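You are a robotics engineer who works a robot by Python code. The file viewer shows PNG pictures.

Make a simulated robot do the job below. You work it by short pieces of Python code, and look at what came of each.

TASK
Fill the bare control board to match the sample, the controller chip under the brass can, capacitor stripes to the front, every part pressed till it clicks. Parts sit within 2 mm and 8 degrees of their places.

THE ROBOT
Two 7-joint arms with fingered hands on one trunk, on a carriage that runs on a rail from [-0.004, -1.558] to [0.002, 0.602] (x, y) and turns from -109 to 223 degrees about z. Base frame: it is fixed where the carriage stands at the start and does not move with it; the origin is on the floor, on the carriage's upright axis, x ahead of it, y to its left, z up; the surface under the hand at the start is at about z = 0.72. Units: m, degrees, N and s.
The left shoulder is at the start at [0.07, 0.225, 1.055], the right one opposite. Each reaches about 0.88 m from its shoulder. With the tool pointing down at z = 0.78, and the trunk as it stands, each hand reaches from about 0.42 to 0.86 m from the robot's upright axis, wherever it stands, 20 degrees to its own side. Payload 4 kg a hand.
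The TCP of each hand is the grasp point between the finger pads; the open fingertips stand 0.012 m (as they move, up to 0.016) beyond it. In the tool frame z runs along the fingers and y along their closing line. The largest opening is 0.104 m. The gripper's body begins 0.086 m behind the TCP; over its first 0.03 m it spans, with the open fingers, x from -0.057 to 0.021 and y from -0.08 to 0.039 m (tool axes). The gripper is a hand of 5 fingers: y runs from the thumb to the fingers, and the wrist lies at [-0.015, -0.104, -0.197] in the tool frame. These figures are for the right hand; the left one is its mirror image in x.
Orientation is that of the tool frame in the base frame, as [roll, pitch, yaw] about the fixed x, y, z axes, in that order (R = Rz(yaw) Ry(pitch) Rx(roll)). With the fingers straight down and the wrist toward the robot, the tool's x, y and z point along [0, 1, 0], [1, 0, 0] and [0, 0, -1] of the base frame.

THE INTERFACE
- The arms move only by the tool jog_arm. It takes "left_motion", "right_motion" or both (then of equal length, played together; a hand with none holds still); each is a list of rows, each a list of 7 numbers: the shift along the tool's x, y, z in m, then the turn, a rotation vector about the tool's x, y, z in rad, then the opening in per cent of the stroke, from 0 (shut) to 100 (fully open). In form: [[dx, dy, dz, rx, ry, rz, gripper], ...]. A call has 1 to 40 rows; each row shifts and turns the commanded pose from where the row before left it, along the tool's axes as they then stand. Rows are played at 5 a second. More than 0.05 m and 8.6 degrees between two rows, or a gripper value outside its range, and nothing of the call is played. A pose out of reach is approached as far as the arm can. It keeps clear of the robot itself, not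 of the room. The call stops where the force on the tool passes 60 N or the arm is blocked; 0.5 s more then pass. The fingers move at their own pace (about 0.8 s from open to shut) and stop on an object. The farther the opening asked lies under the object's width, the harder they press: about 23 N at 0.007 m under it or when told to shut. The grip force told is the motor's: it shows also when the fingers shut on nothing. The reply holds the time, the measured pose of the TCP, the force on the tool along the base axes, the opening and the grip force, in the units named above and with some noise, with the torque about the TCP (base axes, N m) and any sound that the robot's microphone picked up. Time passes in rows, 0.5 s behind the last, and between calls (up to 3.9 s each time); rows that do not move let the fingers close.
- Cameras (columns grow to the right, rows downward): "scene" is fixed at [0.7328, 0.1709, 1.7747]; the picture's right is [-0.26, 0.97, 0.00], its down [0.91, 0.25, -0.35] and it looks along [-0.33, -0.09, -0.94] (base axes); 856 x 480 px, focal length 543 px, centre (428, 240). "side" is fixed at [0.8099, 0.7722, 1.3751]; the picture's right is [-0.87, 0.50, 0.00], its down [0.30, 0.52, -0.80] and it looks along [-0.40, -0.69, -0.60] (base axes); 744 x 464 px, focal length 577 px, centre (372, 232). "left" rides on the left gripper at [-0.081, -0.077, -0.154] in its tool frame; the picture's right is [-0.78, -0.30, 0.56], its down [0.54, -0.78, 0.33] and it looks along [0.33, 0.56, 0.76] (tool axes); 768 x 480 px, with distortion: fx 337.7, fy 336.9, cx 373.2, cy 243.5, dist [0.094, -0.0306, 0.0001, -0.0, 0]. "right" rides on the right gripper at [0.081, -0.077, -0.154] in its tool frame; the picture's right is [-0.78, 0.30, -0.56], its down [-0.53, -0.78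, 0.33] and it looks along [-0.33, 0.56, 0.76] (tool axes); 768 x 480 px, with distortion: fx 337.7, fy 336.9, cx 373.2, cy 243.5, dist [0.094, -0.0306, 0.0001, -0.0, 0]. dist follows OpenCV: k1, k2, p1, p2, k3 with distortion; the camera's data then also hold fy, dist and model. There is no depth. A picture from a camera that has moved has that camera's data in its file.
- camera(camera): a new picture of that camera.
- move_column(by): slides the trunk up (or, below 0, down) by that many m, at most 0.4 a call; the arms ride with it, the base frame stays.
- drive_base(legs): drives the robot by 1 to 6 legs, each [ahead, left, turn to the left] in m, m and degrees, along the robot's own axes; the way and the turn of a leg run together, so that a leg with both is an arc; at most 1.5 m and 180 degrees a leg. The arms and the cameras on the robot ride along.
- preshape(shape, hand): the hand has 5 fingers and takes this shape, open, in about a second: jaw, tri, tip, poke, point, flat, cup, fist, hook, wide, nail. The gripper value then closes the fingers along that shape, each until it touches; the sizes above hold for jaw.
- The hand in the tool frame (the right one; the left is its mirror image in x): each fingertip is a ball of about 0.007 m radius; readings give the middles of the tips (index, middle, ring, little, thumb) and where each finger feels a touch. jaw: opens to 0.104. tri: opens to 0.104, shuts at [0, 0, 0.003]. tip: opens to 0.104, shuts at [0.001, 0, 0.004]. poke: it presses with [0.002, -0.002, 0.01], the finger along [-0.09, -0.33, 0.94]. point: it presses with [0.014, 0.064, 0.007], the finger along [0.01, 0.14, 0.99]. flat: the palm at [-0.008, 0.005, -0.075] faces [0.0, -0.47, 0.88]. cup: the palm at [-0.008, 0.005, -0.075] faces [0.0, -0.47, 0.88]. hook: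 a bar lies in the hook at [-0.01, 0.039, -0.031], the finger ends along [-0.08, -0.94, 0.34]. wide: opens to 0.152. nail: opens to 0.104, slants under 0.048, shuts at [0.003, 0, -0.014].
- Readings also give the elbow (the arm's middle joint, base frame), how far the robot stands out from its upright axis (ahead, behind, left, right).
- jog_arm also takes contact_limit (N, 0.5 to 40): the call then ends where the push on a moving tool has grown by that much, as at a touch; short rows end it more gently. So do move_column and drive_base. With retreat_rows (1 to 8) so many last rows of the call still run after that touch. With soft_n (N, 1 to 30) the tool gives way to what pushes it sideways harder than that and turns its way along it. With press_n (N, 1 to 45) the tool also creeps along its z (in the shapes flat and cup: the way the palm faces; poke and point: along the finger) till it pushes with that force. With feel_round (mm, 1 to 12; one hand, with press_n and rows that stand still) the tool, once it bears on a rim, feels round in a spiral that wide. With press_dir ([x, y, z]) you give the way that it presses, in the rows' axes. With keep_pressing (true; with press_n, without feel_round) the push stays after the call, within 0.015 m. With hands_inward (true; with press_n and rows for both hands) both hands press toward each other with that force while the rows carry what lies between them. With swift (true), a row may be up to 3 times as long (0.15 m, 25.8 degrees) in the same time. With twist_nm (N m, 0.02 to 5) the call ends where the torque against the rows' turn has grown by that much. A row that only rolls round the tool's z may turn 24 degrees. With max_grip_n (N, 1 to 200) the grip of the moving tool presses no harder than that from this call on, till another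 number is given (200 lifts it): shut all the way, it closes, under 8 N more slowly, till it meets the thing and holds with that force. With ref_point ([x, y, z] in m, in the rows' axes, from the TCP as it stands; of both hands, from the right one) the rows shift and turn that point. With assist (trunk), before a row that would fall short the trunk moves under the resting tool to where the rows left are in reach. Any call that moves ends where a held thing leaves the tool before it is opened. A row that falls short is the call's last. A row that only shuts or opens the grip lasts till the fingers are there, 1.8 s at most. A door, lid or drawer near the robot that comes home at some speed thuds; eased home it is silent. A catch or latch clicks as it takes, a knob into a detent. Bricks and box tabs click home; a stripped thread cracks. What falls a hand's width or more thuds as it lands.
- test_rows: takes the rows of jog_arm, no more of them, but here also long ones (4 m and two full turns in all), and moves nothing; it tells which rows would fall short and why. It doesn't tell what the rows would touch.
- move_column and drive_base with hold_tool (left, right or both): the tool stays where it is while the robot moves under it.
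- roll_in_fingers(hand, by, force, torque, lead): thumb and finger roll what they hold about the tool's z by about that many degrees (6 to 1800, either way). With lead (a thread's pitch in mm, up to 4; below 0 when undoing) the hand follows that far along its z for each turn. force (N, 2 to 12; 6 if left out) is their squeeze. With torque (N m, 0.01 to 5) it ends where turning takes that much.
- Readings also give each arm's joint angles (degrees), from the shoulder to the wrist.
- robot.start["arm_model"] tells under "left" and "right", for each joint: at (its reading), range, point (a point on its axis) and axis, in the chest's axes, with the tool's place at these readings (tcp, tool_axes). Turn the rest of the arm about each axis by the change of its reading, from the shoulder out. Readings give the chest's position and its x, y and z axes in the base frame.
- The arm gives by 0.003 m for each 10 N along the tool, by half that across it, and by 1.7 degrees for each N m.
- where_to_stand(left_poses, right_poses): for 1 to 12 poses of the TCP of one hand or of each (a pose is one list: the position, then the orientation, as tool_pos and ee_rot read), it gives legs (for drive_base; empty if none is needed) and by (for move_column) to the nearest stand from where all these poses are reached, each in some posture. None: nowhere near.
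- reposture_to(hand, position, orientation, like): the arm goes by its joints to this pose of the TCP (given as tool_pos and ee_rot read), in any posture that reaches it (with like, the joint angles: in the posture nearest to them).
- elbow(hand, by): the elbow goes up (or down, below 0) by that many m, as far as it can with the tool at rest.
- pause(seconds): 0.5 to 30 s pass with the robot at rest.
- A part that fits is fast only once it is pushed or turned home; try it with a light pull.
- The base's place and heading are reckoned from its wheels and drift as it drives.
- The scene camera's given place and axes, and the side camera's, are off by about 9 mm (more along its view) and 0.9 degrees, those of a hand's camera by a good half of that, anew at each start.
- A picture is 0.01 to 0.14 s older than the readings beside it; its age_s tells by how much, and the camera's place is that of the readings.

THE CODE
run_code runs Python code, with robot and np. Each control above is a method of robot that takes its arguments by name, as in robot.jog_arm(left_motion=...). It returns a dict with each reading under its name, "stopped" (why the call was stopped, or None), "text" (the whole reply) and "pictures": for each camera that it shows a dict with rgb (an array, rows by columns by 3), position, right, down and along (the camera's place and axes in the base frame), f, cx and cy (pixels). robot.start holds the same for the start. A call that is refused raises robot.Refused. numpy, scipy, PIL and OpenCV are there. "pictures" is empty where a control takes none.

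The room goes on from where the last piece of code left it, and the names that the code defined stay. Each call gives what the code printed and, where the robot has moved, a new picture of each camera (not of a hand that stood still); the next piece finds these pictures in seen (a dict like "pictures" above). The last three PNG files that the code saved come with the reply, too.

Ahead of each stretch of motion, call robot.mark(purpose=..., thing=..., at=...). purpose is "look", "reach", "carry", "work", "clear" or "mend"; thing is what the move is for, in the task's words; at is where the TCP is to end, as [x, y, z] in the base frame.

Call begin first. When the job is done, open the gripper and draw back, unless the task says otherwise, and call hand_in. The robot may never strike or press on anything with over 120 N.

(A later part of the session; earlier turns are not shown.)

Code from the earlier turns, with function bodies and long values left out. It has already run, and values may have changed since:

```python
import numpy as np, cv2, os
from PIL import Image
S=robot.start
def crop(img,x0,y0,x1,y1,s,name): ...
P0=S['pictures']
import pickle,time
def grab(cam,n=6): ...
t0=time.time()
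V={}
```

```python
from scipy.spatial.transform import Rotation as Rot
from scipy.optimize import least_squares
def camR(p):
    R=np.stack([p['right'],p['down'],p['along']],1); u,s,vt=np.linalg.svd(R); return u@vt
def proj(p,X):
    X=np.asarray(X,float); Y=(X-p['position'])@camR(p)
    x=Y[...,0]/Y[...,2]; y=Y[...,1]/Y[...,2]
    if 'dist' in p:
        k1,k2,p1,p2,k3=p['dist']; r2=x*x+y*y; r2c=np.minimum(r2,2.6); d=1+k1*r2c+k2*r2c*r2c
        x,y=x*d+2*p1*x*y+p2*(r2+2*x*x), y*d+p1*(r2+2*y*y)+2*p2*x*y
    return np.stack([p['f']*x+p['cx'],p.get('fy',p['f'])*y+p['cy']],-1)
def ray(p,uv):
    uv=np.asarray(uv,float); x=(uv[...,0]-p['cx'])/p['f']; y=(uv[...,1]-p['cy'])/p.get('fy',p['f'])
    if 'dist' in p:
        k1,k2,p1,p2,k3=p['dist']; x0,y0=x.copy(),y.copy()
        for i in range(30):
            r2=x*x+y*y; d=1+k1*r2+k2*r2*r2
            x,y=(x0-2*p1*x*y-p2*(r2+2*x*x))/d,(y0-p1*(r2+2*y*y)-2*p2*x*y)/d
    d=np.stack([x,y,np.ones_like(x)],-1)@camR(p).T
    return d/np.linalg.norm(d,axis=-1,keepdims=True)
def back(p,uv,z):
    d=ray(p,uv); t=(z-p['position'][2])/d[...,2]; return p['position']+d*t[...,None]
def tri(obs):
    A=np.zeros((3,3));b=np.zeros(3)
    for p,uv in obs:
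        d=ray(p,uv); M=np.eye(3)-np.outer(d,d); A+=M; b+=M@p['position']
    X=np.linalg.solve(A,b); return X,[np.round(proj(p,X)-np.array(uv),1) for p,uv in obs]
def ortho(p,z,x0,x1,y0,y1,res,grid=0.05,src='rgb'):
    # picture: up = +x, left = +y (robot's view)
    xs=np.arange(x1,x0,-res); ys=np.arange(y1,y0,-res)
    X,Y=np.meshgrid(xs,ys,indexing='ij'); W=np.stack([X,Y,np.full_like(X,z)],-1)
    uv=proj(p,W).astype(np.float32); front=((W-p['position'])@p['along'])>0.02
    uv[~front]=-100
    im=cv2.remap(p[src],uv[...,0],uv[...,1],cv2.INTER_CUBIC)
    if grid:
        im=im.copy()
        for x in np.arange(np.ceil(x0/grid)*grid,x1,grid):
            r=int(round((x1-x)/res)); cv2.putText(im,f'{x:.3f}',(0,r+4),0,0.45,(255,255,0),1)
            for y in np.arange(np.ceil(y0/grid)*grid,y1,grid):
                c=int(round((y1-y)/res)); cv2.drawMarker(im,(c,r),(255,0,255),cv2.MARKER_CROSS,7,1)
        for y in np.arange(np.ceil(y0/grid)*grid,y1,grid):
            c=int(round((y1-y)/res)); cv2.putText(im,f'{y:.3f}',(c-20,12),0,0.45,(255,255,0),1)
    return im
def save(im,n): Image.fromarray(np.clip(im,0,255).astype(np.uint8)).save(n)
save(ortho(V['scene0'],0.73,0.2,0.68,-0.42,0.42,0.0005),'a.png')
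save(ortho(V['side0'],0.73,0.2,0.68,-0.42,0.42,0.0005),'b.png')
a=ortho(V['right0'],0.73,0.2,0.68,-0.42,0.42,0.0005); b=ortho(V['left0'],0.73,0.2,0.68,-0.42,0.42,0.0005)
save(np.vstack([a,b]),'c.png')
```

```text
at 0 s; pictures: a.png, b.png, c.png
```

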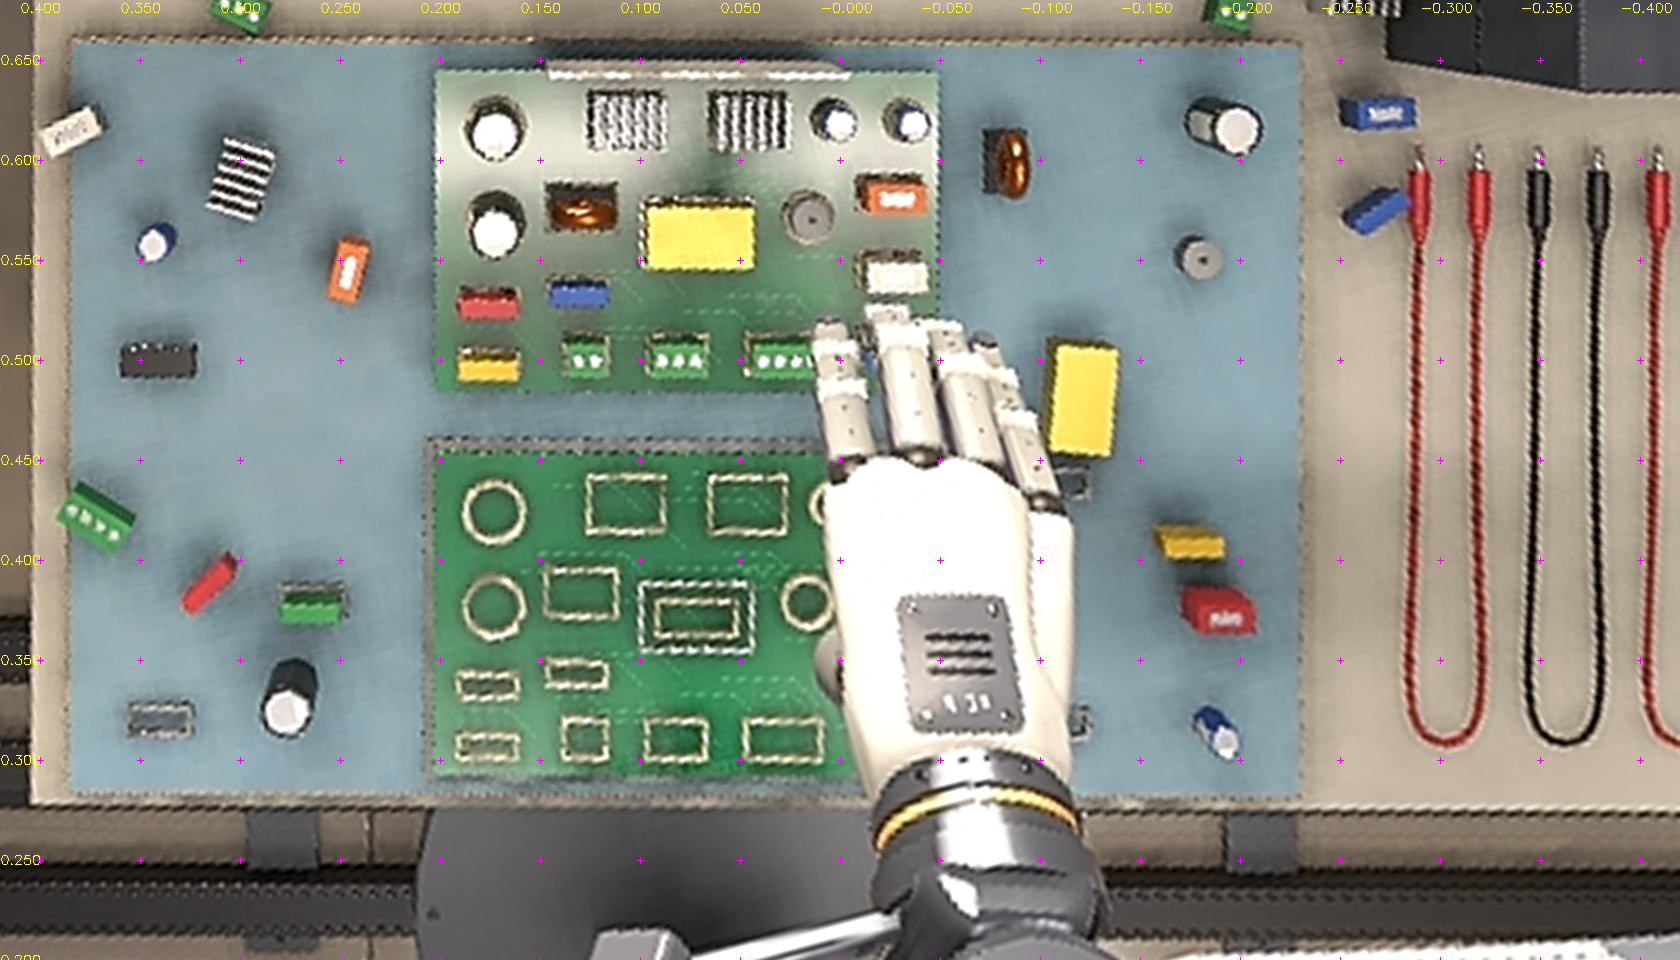

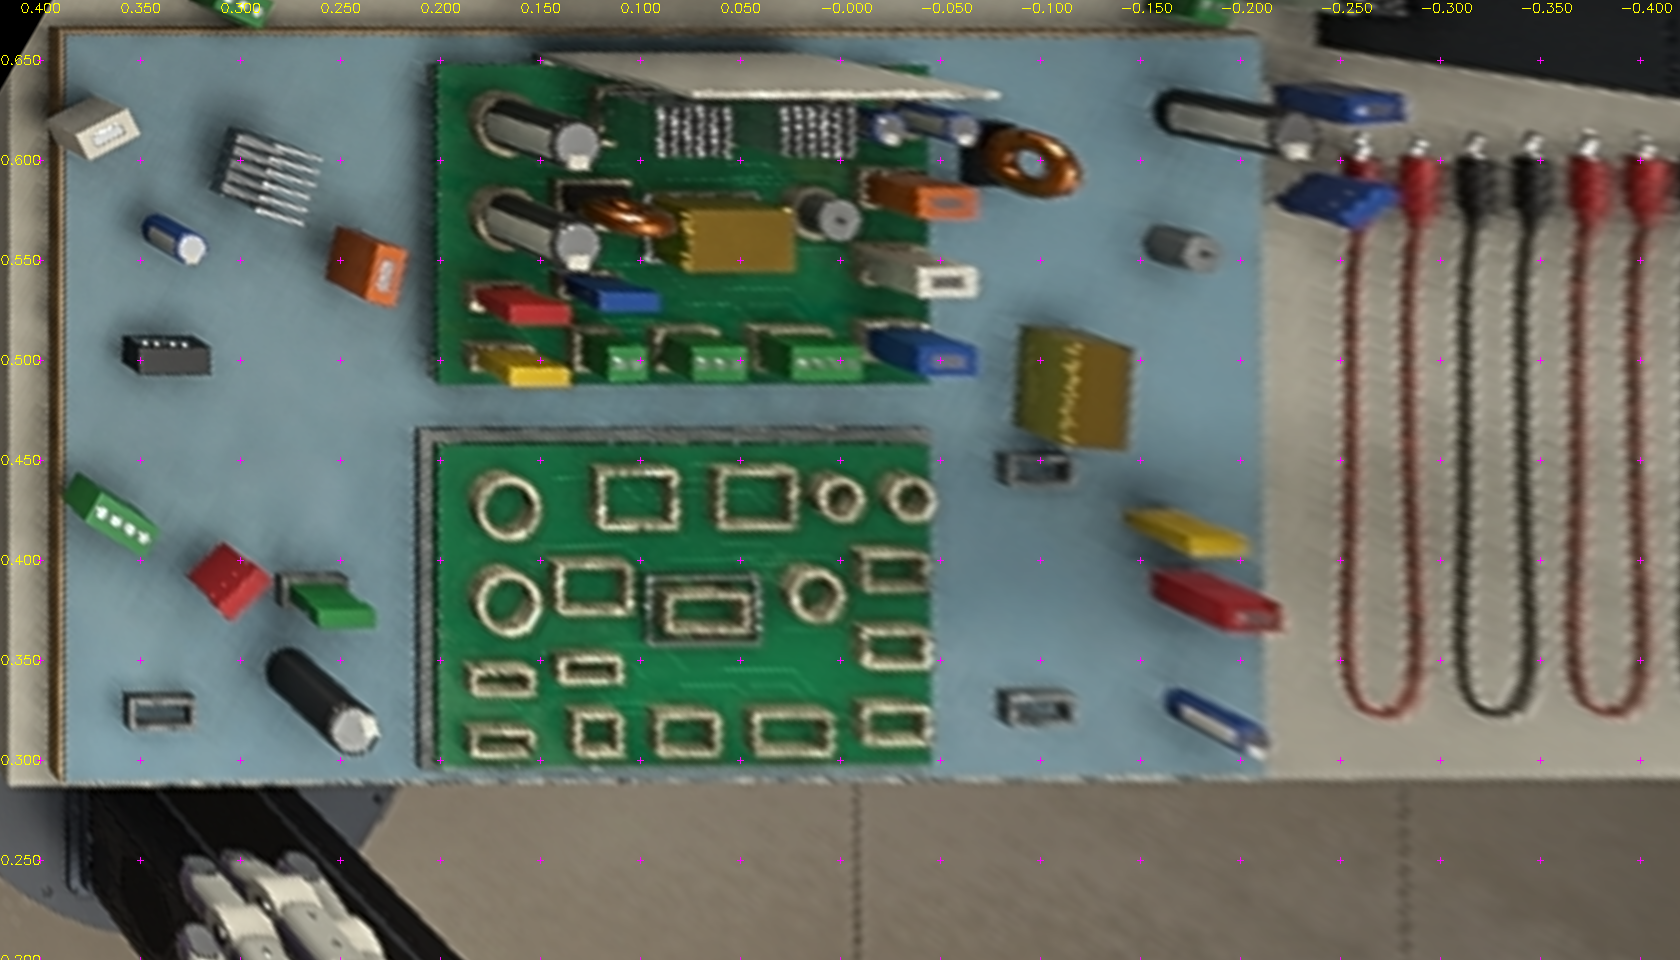

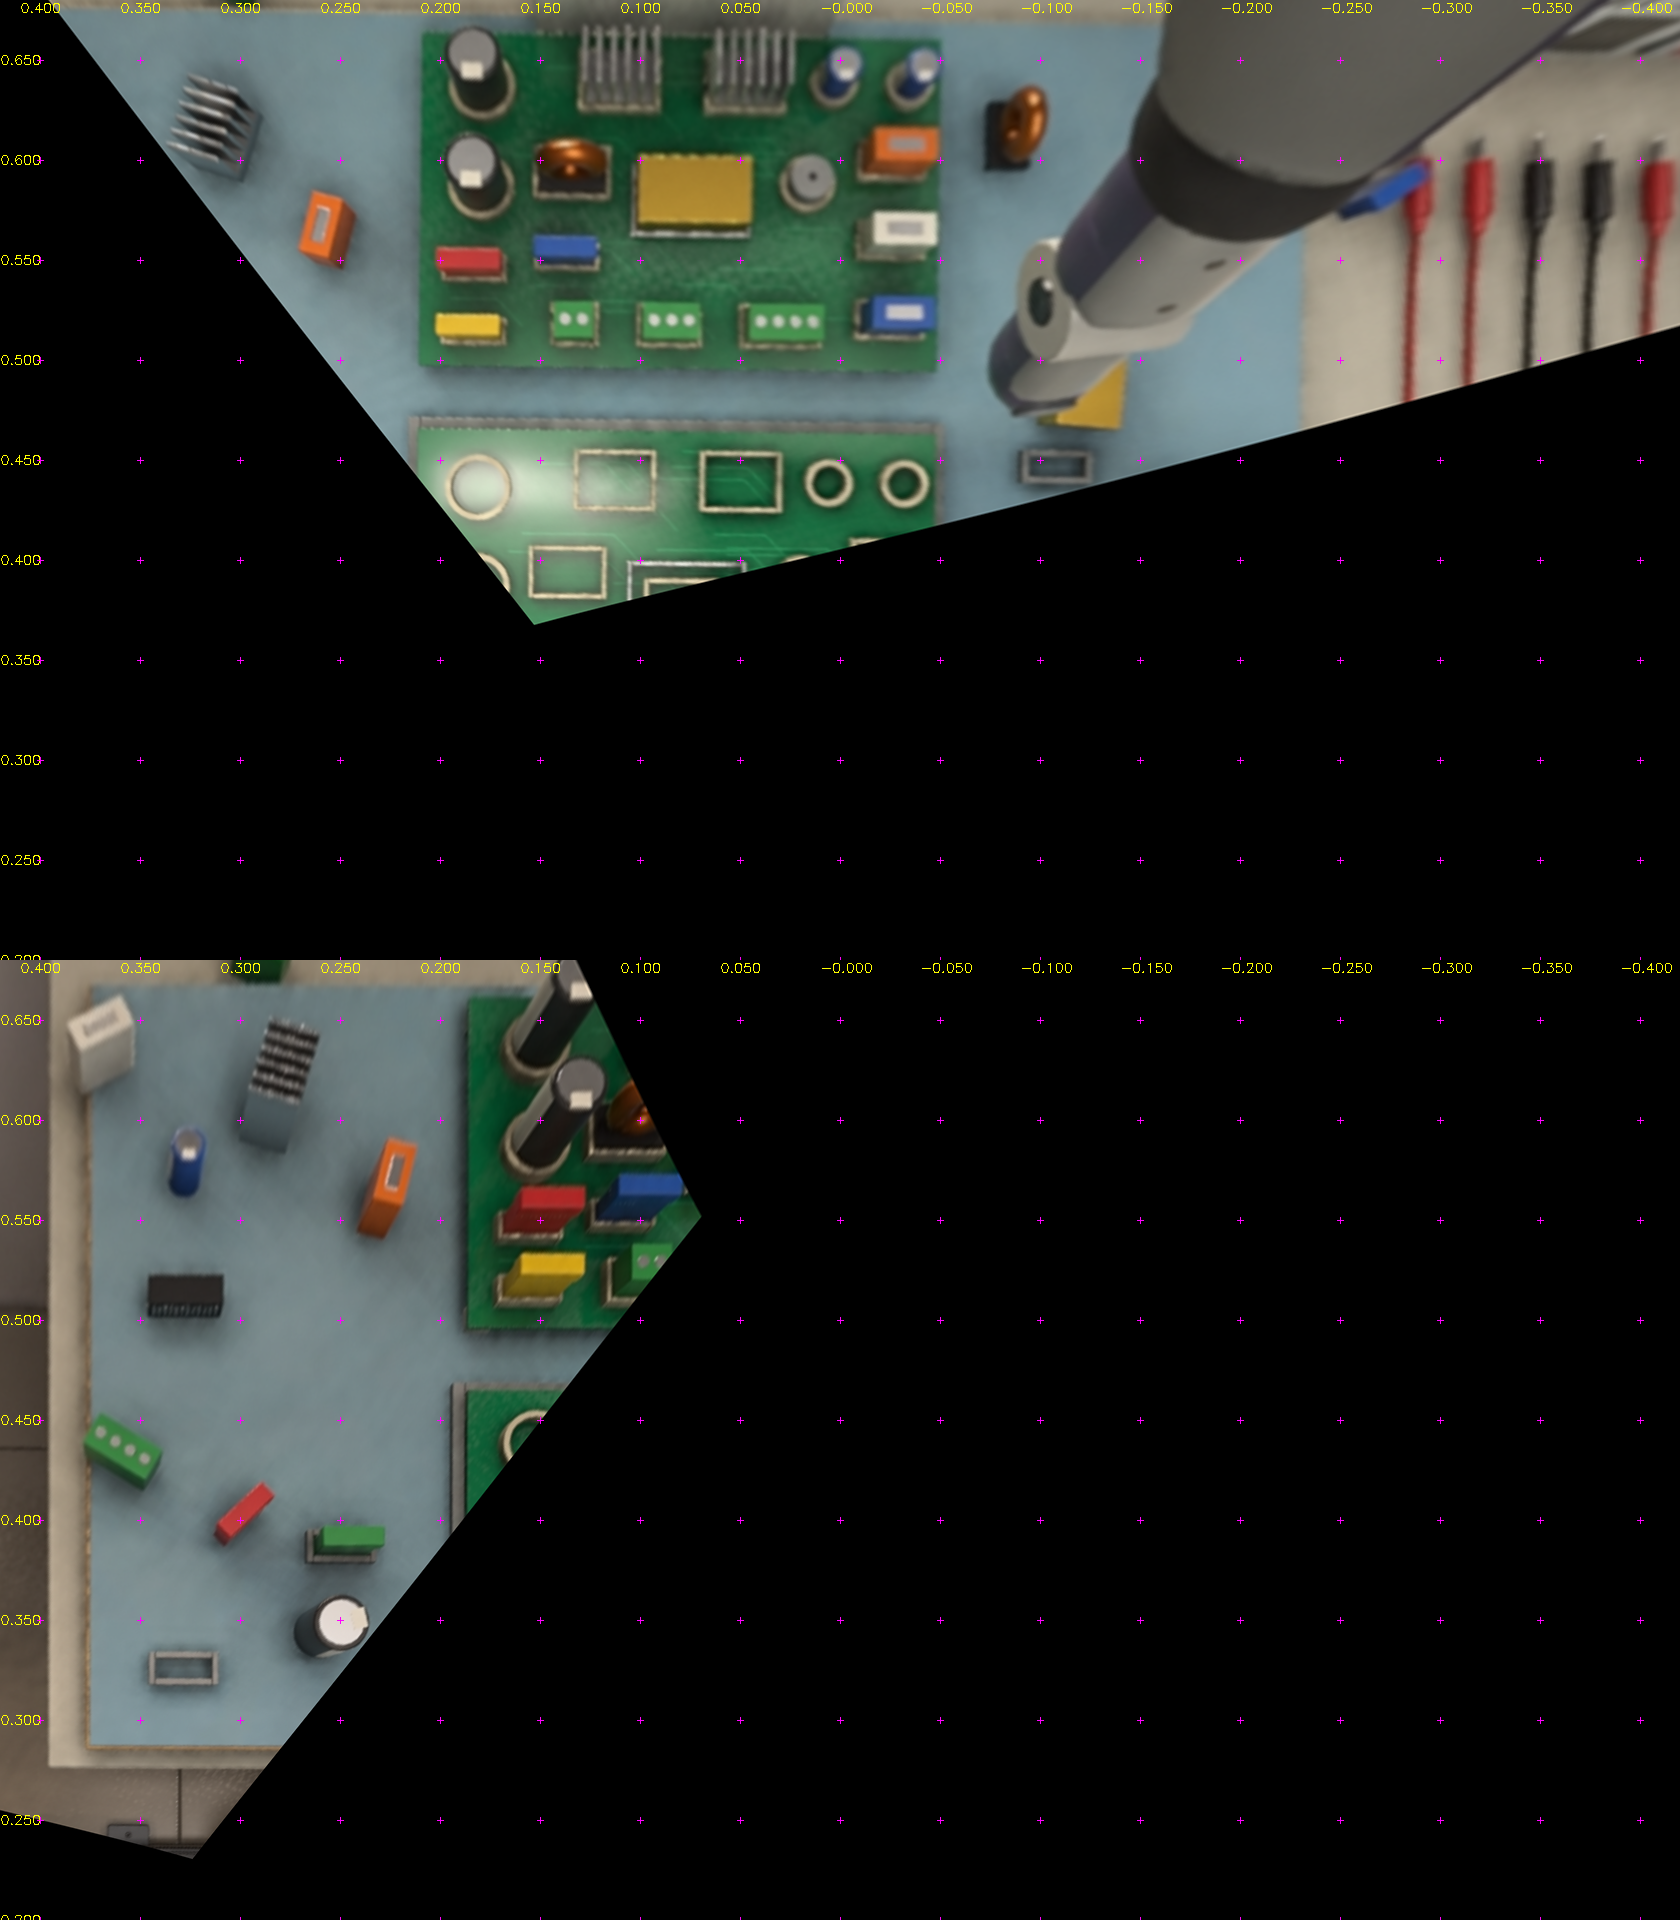

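```python
AM=S['arm_model']
def fk(h,q,full=False):
    m=AM[h]; R=np.eye(3); t=np.zeros(3); pts=[];axs=[]
    for i in range(7):
        a=np.array(m['axis'][i]);a=a/np.linalg.norm(a); p=np.array(m['point'][i])
        pts.append(R@p+t); axs.append(R@a)
        Ri=Rot.from_rotvec(a*np.radians(q[i]-m['at'][i])).as_matrix()
        t=R@(p-Ri@p)+t; R=R@Ri
    T=np.array(m['tool_axes']).T; u,s,vt=np.linalg.svd(T); T=u@vt
    if full: return R@np.array(m['tcp'])+t,R@T,np.array(pts),np.array(axs)
    return R@np.array(m['tcp'])+t,R@T
def Rpsi(psi,tilt=0,roll=0):
    return Rot.from_euler('z',psi,degrees=True).as_matrix()@np.array([[0,1,0],[1,0,0],[0,0,-1.]])@Rot.from_euler('xy',[tilt,roll],degrees=True).as_matrix()
def eul(R): return Rot.from_matrix(R).as_euler('xyz',degrees=True)
def pose6(p,psi): return [float(x) for x in list(p)+list(eul(Rpsi(psi)))]
Lp=[pose6((0.355,-0.027,0.76),0),pose6((0.31,0.03,0.755),0),pose6((0.337,0.176,0.76),0),pose6((0.43,-0.03,0.76),0),pose6((0.615,0.38,0.75),31),pose6((0.59,0.297,0.75),77),pose6((0.547,0.245,0.75),77),pose6((0.425,0.37,0.74),-33),pose6((0.39,0.315,0.75),47),pose6((0.675,0.30,0.73),-30),pose6((0.34,0.273,0.76),50),pose6((0.377,0.173,0.77),-50)]
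Rp=[pose6((0.307,0.176,0.76),0),pose6((0.311,0.128,0.755),0),pose6((0.317,-0.027,0.76),0),pose6((0.425,0.173,0.77),0),pose6((0.598,-0.083,0.75),-90),pose6((0.48,-0.118,0.745),85),pose6((0.41,-0.17,0.75),0),pose6((0.32,-0.183,0.75),0),pose6((0.575,-0.26,0.735),35),pose6((0.624,-0.26,0.74),0),pose6((0.68,-0.25,0.745),0),pose6((0.677,-0.19,0.73),-20)]
for kw in [dict(left_poses=Lp),dict(right_poses=Rp),dict(left_poses=Lp,right_poses=Rp)]:
    try: print(robot.where_to_stand(**kw))
    except Exception as e: print('ERR',e)
for p in Lp: print('L',np.round(p,2),robot.where_to_stand(left_poses=[p])['text'])
for p in Rp: print('R',np.round(p,2),robot.where_to_stand(right_poses=[p])['text'])
```

```text
{'stopped': None, 'text': 'legs: [[0.0004, 0.1475, 0.0]]\nby: 0.0', 'legs': [[0.0004, 0.1475, 0.0]], 'by': 0.0, 'pictures': {}}
{'stopped': None, 'text': 'legs: [[0.0, 0.0, 30.0]]\nby: 0.2', 'legs': [[0.0, 0.0, 30.0]], 'by': 0.2, 'pictures': {}}
{'stopped': None, 'text': 'legs: []\nby: 0.1', 'legs': [], 'by': 0.1, 'pictures': {}}
L [ 3.6e-01 -3.0e-02  7.6e-01  1.8e+02  0.0e+00  9.0e+01] legs: []
by: 0.0
L [3.1e-01 3.0e-02 7.6e-01 1.8e+02 0.0e+00 9.0e+01] legs: []
by: 0.0
L [  0.34   0.18   0.76 180.     0.    90.  ] legs: []
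by: 0.1
L [ 4.3e-01 -3.0e-02  7.6e-01  1.8e+02  0.0e+00  9.0e+01] legs: []
by: 0.0
L [  0.62   0.38   0.75 180.     0.   121.  ] legs: []
by: 0.0
L [  0.59   0.3    0.75 180.     0.   167.  ] legs: []
by: 0.0
L [  0.55   0.24   0.75 180.     0.   167.  ] legs: []
by: 0.0
L [  0.42   0.37   0.74 180.     0.    57.  ] legs: []
by: 0.0
L [   0.39    0.32    0.75 -180.      0.    137.  ] legs: []
by: 0.0
L [  0.68   0.3    0.73 180.     0.    60.  ] legs: [[0.0, 0.0, -15.0]]
by: 0.0
L [  0.34   0.27   0.76 180.     0.   140.  ] legs: []
by: 0.1
L [3.8e-01 1.7e-01 7.7e-01 1.8e+02 0.0e+00 4.0e+01] legs: []
by: 0.0
R [  0.31   0.18   0.76 180.     0.    90.  ] legs: []
by: 0.0
R [3.1e-01 1.3e-01 7.6e-01 1.8e+02 0.0e+00 9.0e+01] legs: []
by: 0.0
R [ 3.2e-01 -3.0e-02  7.6e-01  1.8e+02  0.0e+00  9.0e+01] legs: []
by: 0.0
R [4.2e-01 1.7e-01 7.7e-01 1.8e+02 0.0e+00 9.0e+01] legs: []
by: 0.0
R [ 6.0e-01 -8.0e-02  7.5e-01  1.8e+02  0.0e+00  0.0e+00] legs: [[0.0, 0.0, 15.0]]
by: 0.0
R [ 4.80e-01 -1.20e-01  7.40e-01  1.80e+02  0.00e+00  1.75e+02] legs: []
by: 0.0
R [ 4.1e-01 -1.7e-01  7.5e-01  1.8e+02  0.0e+00  9.0e+01] legs: []
by: 0.0
R [  0.32  -0.18   0.75 180.     0.    90.  ] legs: []
by: 0.1
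R [  0.57  -0.26   0.74 180.     0.   125.  ] legs: []
by: 0.0
R [  0.62  -0.26   0.74 180.     0.    90.  ] legs: []
by: 0.0
R [  0.68  -0.25   0.74 180.     0.    90.  ] legs: []
by: 0.0
R [  0.68  -0.19   0.73 180.     0.    70.  ] legs: []
by: 0.0
at 0 s; pictures: scene, side
```

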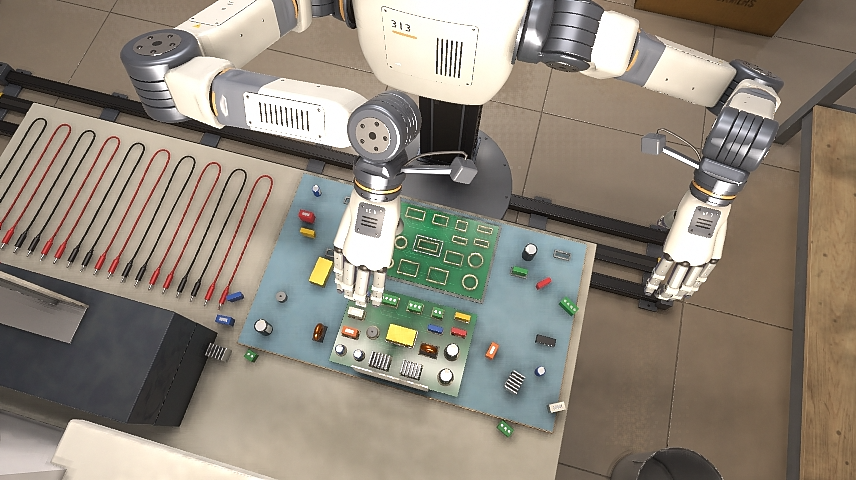

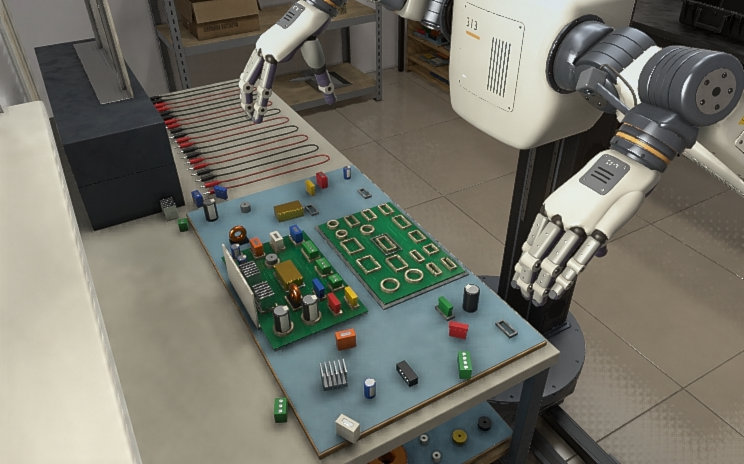

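```python
RNG={h:np.array(AM[h]['range']) for h in AM}
def ik(h,p,R,chest,q0,w=0.002):
    lo,hi=RNG[h].T; mid=(lo+hi)/2; half=(hi-lo)/2
    def f(q):
        a,b=fk(h,q); m=np.minimum(q-lo,hi-q)
        return np.r_[(a+chest-p)*10,Rot.from_matrix(b@R.T).as_rotvec()*2,w*20*np.exp(-m/12)]
    s=least_squares(f,np.clip(q0,lo+.1,hi-.1),bounds=(lo,hi),max_nfev=60)
    e=np.linalg.norm(s.fun[:6]); return s.x,e,np.minimum(s.x-lo,hi-s.x).min()
rng=np.random.default_rng(0)
def best(h,ps,dz,n=4):
    p=np.array(ps[:3]);R=Rot.from_euler('xyz',ps[3:],degrees=True).as_matrix(); out=[]
    seeds=[np.array(AM[h]['at']),np.array([20,50,0,100,0,0,0.])]+[rng.uniform(*RNG[h].T) for i in range(n-2)]
    for q0 in seeds:
        q,e,m=ik(h,p,R,np.array([0,0,1.0556+dz]),q0)
        if e<0.02: out.append((m,q))
    out.sort(key=lambda a:-a[0]); return out
t0=time.time()
for h,PP in [('left',Lp),('right',Rp)]:
    for ps in PP:
        s=''
        for dz in [0.1,0.2,0.27]:
            o=best(h,ps,dz,3)
            s+=f' | {dz}: '+(f'{o[0][0]:.0f} {np.round(o[0][1]).astype(int)}' if o else 'none')
        print(h[0],np.round(ps[:3],2),round(ps[5]-90),s)
print(time.time()-t0)
```

```text
l [ 0.36 -0.03  0.76] 0  | 0.1: 22 [ -3   0 -51 121 -30 -93  41] | 0.2: 33 [  2  10 -60 108 -25 -82  60] | 0.27: 37 [ 12  14 -73  95 -21 -76  78]
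l [0.31 0.03 0.76] 0  | 0.1: 12 [-16   6 -46 132 -32 -88  37] | 0.2: 27 [-10  17 -53 117 -29 -77  57] | 0.27: 40 [ -2  21 -63 104 -28 -71  72]
l [0.34 0.18 0.76] 0  | 0.1: 3 [-19  28 -24 141  -5 -81  37] | 0.2: 19 [-15  38 -37 125 -11 -65  55] | 0.27: 32 [-21  27 -29 112 -15 -52  47]
l [ 0.43 -0.03  0.76] 0  | 0.1: 21 [ 13   2 -50 112 -17 -94  47] | 0.2: 33 [ 22  13 -69  99  -9 -82  70] | 0.27: 36 [ 32  13 -87  86  -4 -73  88]
l [0.62 0.38 0.75] 31  | 0.1: 45 [ 36  47 -44  87  24 -70  63] | 0.2: 56 [ 25  33 -31  73  11 -59  55] | 0.27: 48 [ 24  25 -25  58   3 -48  52]
l [0.59 0.3  0.75] 77  | 0.1: 27 [  79   35 -110   82   55  -88  135] | 0.2: 25 [ 26   7 -16  67 -24 -90  88] | 0.27: 34 [ 36  17 -50  51   3 -81 110]
l [0.55 0.24 0.75] 77  | 0.1: 24 [  82   31 -116   91   59  -91  146] | 0.2: 31 [  69   26 -114   77 -128   84  -34] | 0.27: 27 [ 23   7 -29  63 -19 -88 103]
l [0.42 0.37 0.74] -33  | 0.1: 34 [-17  56   2 110  67 -51 -23] | 0.2: 48 [-13  43  -3  96  64 -48 -37] | 0.27: 61 [  1  55 -36  83  79 -24 -38]
l [0.39 0.32 0.75] 47  | 0.1: 14 [-13   7   1 130 -20 -91  44] | 0.2: 29 [-16  21 -11 115 -17 -79  67] | 0.27: 42 [-14  24 -19 102 -19 -70  79]
l [0.68 0.3  0.73] -30  | 0.1: 60 [ 50  40 -57  62  74 -45 -21] | 0.2: 39 [ 45  29 -52  41  80 -38 -40] | 0.27: none
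l [0.34 0.27 0.76] 50  | 0.1: 6 [-21   2  -6 138 -30 -94  48] | 0.2: 22 [-23  14 -14 122 -27 -82  70] | 0.27: 35 [-20  22 -22 109 -26 -76  84]
l [0.38 0.17 0.77] -50  | 0.1: 14 [  6  56 -34 130  48 -57   1] | 0.2: 28 [  0  49 -38 116  42 -46  -8] | 0.27: 40 [  0  44 -42 104  42 -37 -14]
r [0.31 0.18 0.76] 0  | 0.1: 9 [   9  -14  -73  100  -32 -102   63] | 0.2: 15 [ 17  -8 -84  87 -20 -93  82] | 0.27: 14 [ 19  -9 -89  75 -19 -83  91]
r [0.31 0.13 0.76] 0  | 0.1: 14 [  1  -9 -66 109 -36 -98  55] | 0.2: 22 [ 10  -1 -76  95 -27 -89  74] | 0.27: 22 [ 11  -1 -79  83 -27 -80  83]
r [ 0.32 -0.03  0.76] 0  | 0.1: 12 [  84    6 -132  132 -151   92  -38] | 0.2: 27 [ -9  16 -53 117 -28 -78  56] | 0.27: 39 [ -8  16 -54 105 -30 -67  63]
r [0.42 0.17 0.77] 0  | 0.1: 16 [ 48  -7 -86  90  11 -98  87] | 0.2: 15 [ 41  -8 -90  77   4 -85  90] | 0.27: 13 [ 35 -10 -90  64  -2 -74  91]
r [ 0.6  -0.08  0.75] -90  | 0.1: 21 [  81   -1 -118   54 -100   94  -30] | 0.2: 15 [ 59  -8 -88  31  42 -93 137] | 0.27: none
r [ 0.48 -0.12  0.74] 85  | 0.1: 47 [ 46  44 -67  97  85 -56 -46] | 0.2: 61 [ 39  38 -67  83  84 -50 -58] | 0.27: 53 [ 31  30 -60  69  82 -50 -70]
r [ 0.41 -0.17  0.75] 0  | 0.1: 14 [  0  34 -33 130   3 -81  45] | 0.2: 29 [ -5  31 -35 115  -4 -64  47] | 0.27: 42 [ -6  27 -35 102  -9 -53  48]
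r [ 0.32 -0.18  0.75] 0  | 0.1: 2 [-17  41 -32 142  -6 -78  51] | 0.2: 19 [-15  42 -41 125 -14 -63  62] | 0.27: 33 [-15  38 -43 111 -19 -53  65]
r [ 0.57 -0.26  0.74] 35  | 0.1: 54 [ 28  44 -36  90  58 -54 -12] | 0.2: 60 [ 25  37 -38  75  59 -43 -23] | 0.27: 55 [ 26  32 -43  60  66 -34 -34]
r [ 0.62 -0.26  0.74] 0  | 0.1: 52 [ 31  36 -37  88  27 -63  32] | 0.2: 51 [ 26  28 -35  73  21 -50  27] | 0.27: 46 [ 27  23 -38  58  20 -37  27]
r [ 0.68 -0.25  0.74] 0  | 0.1: 55 [ 43  32 -45  74  31 -59  31] | 0.2: 47 [ 37  24 -42  58  25 -45  25] | 0.27: 37 [ 41  18 -51  39  30 -30  25]
r [ 0.68 -0.19  0.73] -20  | 0.1: 40 [ 39  17 -38  73   6 -72  52] | 0.2: 38 [ 40  15 -50  55   7 -56  61] | 0.27: 31 [ 43   8 -56  33   6 -40  66]
25.447867393493652
at 0 s; pictures: none, as the robot has not moved
```

```python
for ps in Rp:
    p=np.array(ps[:3]);R=Rot.from_euler('xyz',ps[3:],degrees=True).as_matrix()
    q,e,m=ik('right',p,R,np.array([0,0,1.0556+0.18]),np.array([70,20,-100,90,-120,80,-60.]),w=0.001)
    a,b,pts,ax=fk('right',q,True)
    print(np.round(p,2),round(ps[5]-90),np.round(q),round(e,3),round(m),np.round(pts[3]+[0,0,1.2356],2))
import inspect
print([a for a in dir(robot) if not a.startswith('_')])
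crop(V['side0']['rgb'],220,0,380,140,8,'a.png')
crop(V['side0']['rgb'],490,130,660,320,7,'b.png')
crop(V['side0']['rgb'],130,160,290,260,9,'c.png')
```

```text
[0.31 0.18 0.76] 0 [  59.  -17. -120.   90. -153.   93.  -56.] 0.0 6 [ 0.34 -0.11  1.06]
[0.31 0.13 0.76] 0 [  64.  -12. -125.   98. -151.   91.  -50.] 0.0 11 [ 0.36 -0.14  1.08]
[ 0.32 -0.03  0.76] 0 [  75.    4. -140.  121. -159.   88.  -36.] 0.001 5 [ 0.4  -0.24  1.14]
[0.42 0.17 0.77] 0 [  66.  -13. -115.   80. -148.   80.  -67.] 0.0 10 [ 0.37 -0.13  1.09]
[ 0.6  -0.08  0.75] -90 [  66.   -5. -107.   37. -118.   91.  -37.] 0.0 18 [ 0.38 -0.17  1.1 ]
[ 0.48 -0.12  0.74] 85 [  88.   26. -147.   87. -164.  -14. -124.] 0.052 0 [ 0.38 -0.37  1.21]
[ 0.41 -0.17  0.75] 0 [  86.   27. -147.  117. -164.   63.  -48.] 0.173 0 [ 0.38 -0.37  1.2 ]
[ 0.32 -0.18  0.75] 0 [  81.   27. -147.  127. -164.   78.  -45.] 0.366 0 [ 0.37 -0.37  1.17]
[ 0.57 -0.26  0.74] 35 [  79.   43. -131.   79. -117.    4. -149.] 0.0 16 [ 0.32 -0.45  1.17]
[ 0.62 -0.26  0.74] 0 [  64.   42. -103.   77. -147.   36. -107.] 0.0 17 [ 0.31 -0.44  1.12]
[ 0.68 -0.25  0.74] 0 [  69.   33. -107.   62. -135.   30. -116.] 0.0 29 [ 0.34 -0.39  1.12]
[ 0.68 -0.19  0.73] -20 [  71.   20. -117.   59. -138.   45.  -84.] 0.0 26 [ 0.37 -0.33  1.12]
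['Refused', 'start']
at 0 s; pictures: a.png, b.png, c.png
```

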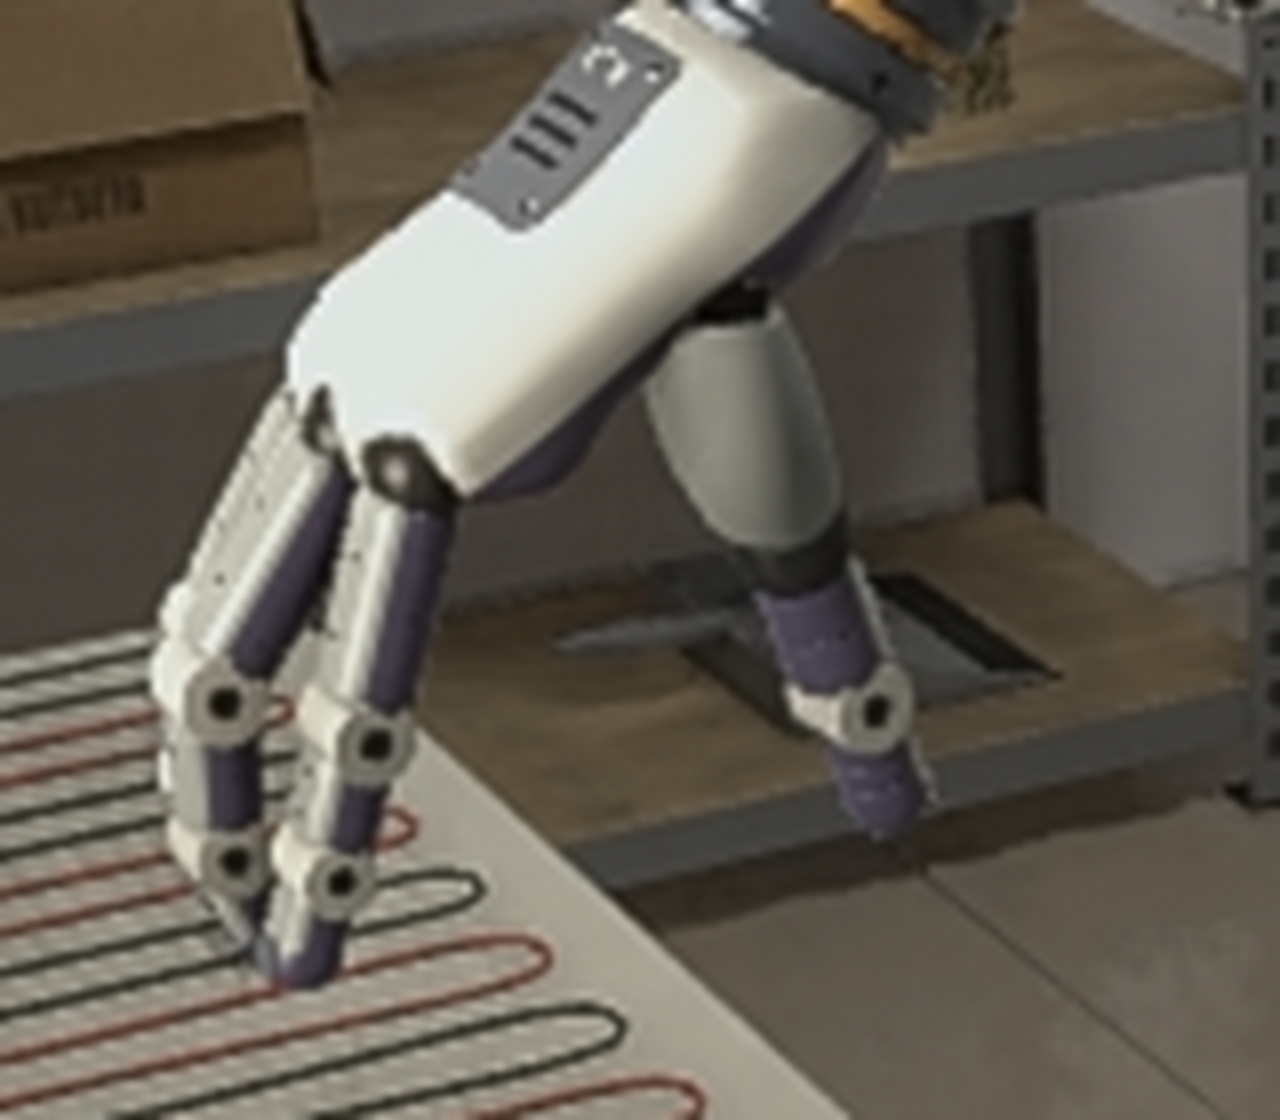

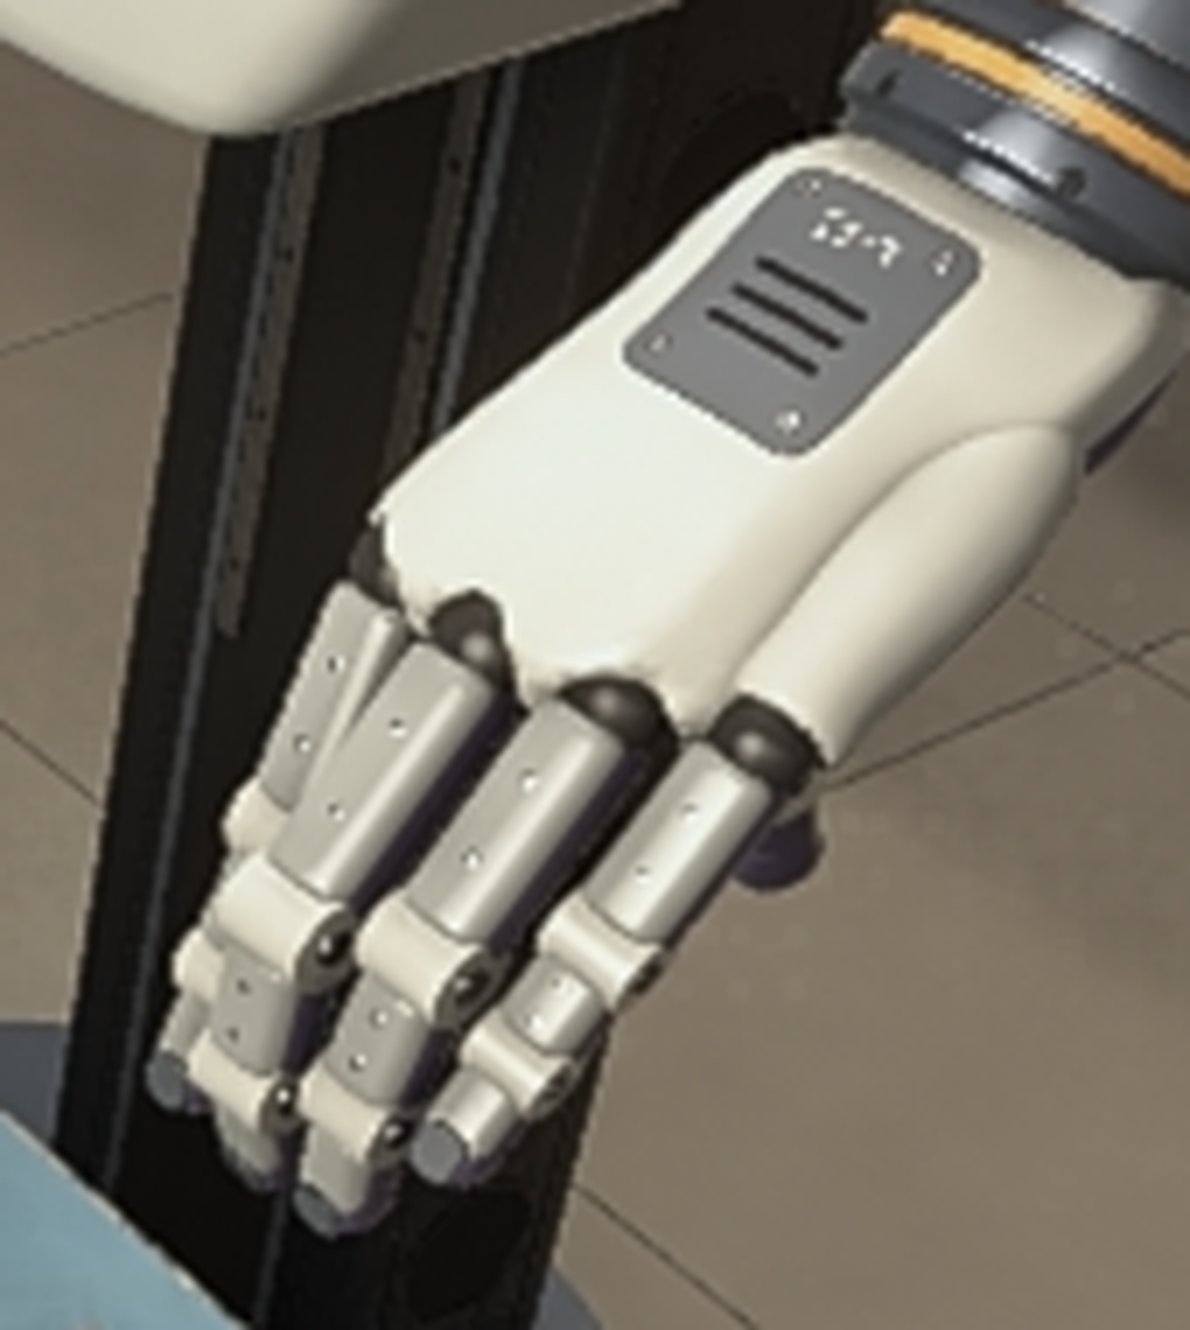

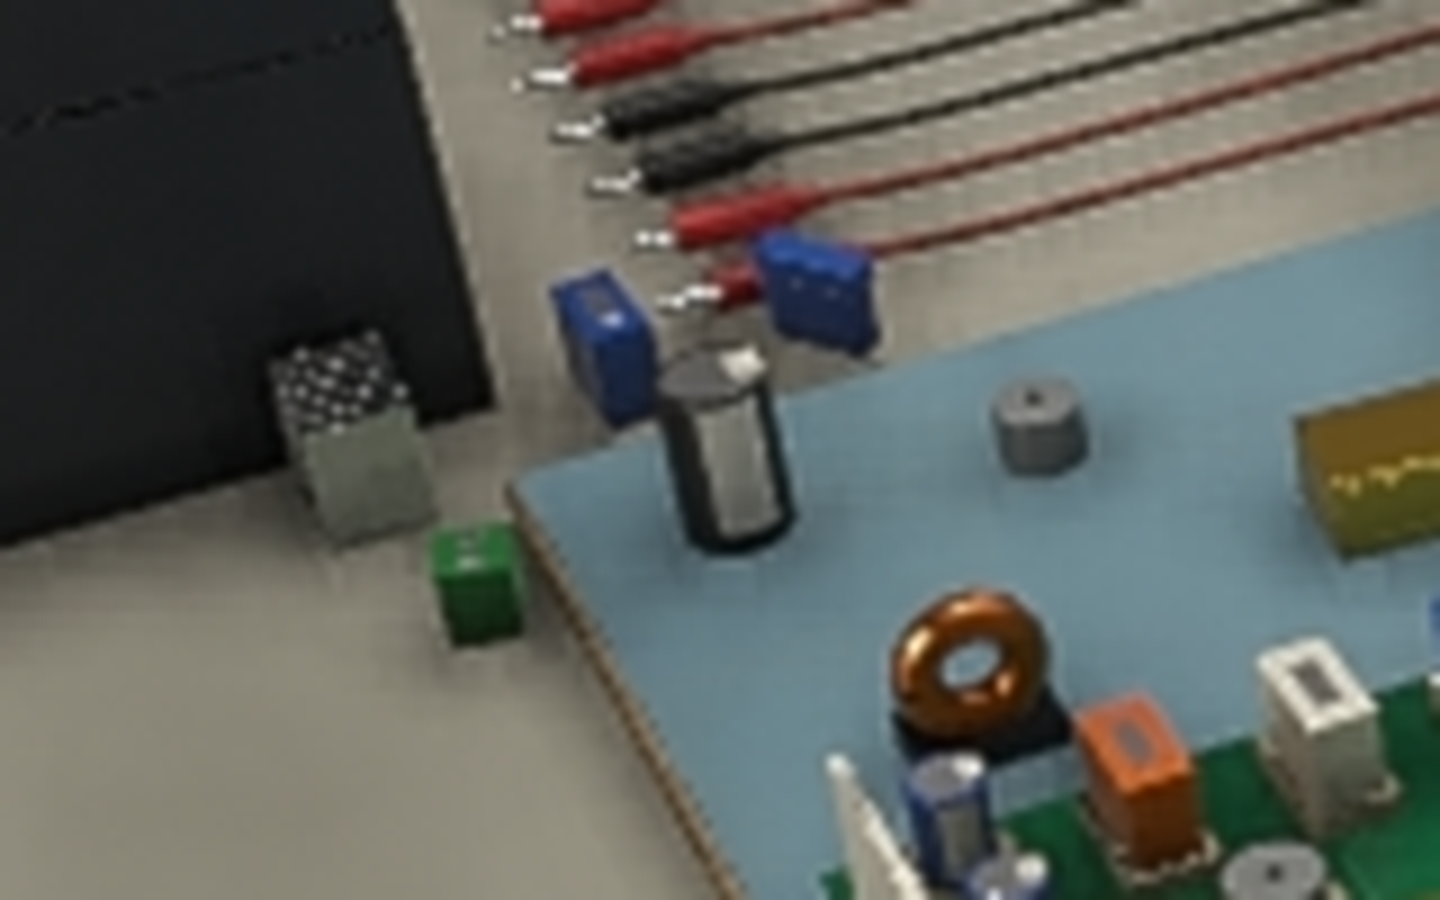

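```python
LOG=[]; ST={}
def upd(r,show=True,keys=None):
    global ST
    ST={k:v for k,v in r.items() if k!='pictures'}; LOG.append(ST)
    if show:
        skip=('joint','elbow','stands','chest axes','robot x','trunk travel','_shape')
        print(' | '.join(l for l in r['text'].split('\n') if not any(s in l.split(':')[0] for s in skip) and not (keys and l.startswith('right_' if keys=='left' else 'left_'))))
    return r
robot.mark(purpose='reach',thing='controller chip',at=[0.375,0.443,0.959])
r=robot.move_column(by=0.18,hold_tool='both'); print(r['text'])
r=robot.preshape(shape='tip',hand='left'); print(r['text']); upd(r,False)
```

```text
t: 3.1
left_tool_pos: [0.3748, 0.444, 0.9586]
left_ee_rot: [180.0, 0.0, 89.9]
left_ft_force: [-0.3, 0.5, -0.1]
left_ft_torque: [0.01, 0.01, 0.03]
left_gripper_width: 0.1036
left_grasp_force: 0.0
left_shape: jaw
left_fingertips: [[-0.0058, 0.0587, 0.0036], [0.0111, 0.059, 0.0044], [0.0281, 0.0597, 0.0001], [0.0425, 0.0575, -0.0184], [0.0008, -0.059, 0.0021]]
left_joint angles: [-37.4, 53.0, 42.2, 129.6, 58.8, -70.4, 12.1]
left_elbow: [-0.0348, 0.5085, 1.0703]
right_tool_pos: [0.5196, 0.0374, 1.029]
right_ee_rot: [179.9, 0.0, 90.0]
right_ft_force: [-0.7, -0.1, 0.0]
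right_ft_torque: [0.02, 0.01, 0.03]
right_gripper_width: 0.1032
right_grasp_force: 0.0
right_shape: jaw
right_fingertips: [[0.0061, 0.058, 0.0029], [-0.0114, 0.059, 0.0037], [-0.0286, 0.0584, 0.0001], [-0.0432, 0.0569, -0.0197], [-0.0005, -0.0587, 0.002]]
right_joint angles: [94.3, 15.4, -95.7, 107.1, -124.4, 86.4, -85.6]
right_elbow: [0.3986, -0.297, 1.2585]
trunk travel left (down, up): [-0.73, 0.21]
robot x, y, heading: [0.0028, 0.0016, -0.2]
stands out: [0.595, 0.228, 0.822, 1.779]
chest position: [0.0012, 0.0001, 1.2346]
chest axes: [[1.0, 0.0, 0.0001], [0.0, 1.0, 0.0001], [-0.0001, -0.0001, 1.0]]
t: 4.0
left_tool_pos: [0.3751, 0.444, 0.9588]
left_ee_rot: [180.0, -0.1, 89.9]
left_ft_force: [0.4, -0.6, 1.2]
left_ft_torque: [0.01, -0.01, 0.01]
left_gripper_width: 0.0977
left_grasp_force: 0.1
left_shape: tip
left_fingertips: [[-0.0002, 0.058, 0.0017], [0.0094, -0.0037, -0.045], [0.0263, -0.0061, -0.0518], [0.0364, -0.0089, -0.056], [0.0008, -0.059, 0.0021]]
left_joint angles: [-37.4, 53.1, 42.3, 129.7, 58.9, -70.5, 12.1]
left_elbow: [-0.035, 0.5073, 1.0723]
right_tool_pos: [0.5198, 0.0372, 1.032]
right_ee_rot: [179.9, 0.0, 90.0]
right_ft_force: [0.1, 0.1, -0.1]
right_ft_torque: [0.02, -0.04, -0.02]
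right_gripper_width: 0.1032
right_grasp_force: 0.1
right_shape: jaw
right_fingertips: [[0.0061, 0.058, 0.0029], [-0.0114, 0.059, 0.0037], [-0.0286, 0.0584, 0.0001], [-0.0432, 0.0569, -0.0197], [-0.0005, -0.0587, 0.002]]
right_joint angles: [94.4, 15.4, -95.6, 107.1, -124.3, 86.4, -85.7]
right_elbow: [0.3986, -0.297, 1.2585]
trunk travel left (down, up): [-0.73, 0.21]
robot x, y, heading: [0.0028, 0.0016, -0.2]
stands out: [0.595, 0.228, 0.822, 1.779]
chest position: [0.0012, 0.0002, 1.2345]
chest axes: [[1.0, 0.0, 0.0001], [0.0, 1.0, 0.0], [-0.0001, 0.0, 1.0]]
at 4 s; pictures: scene, left, side
```

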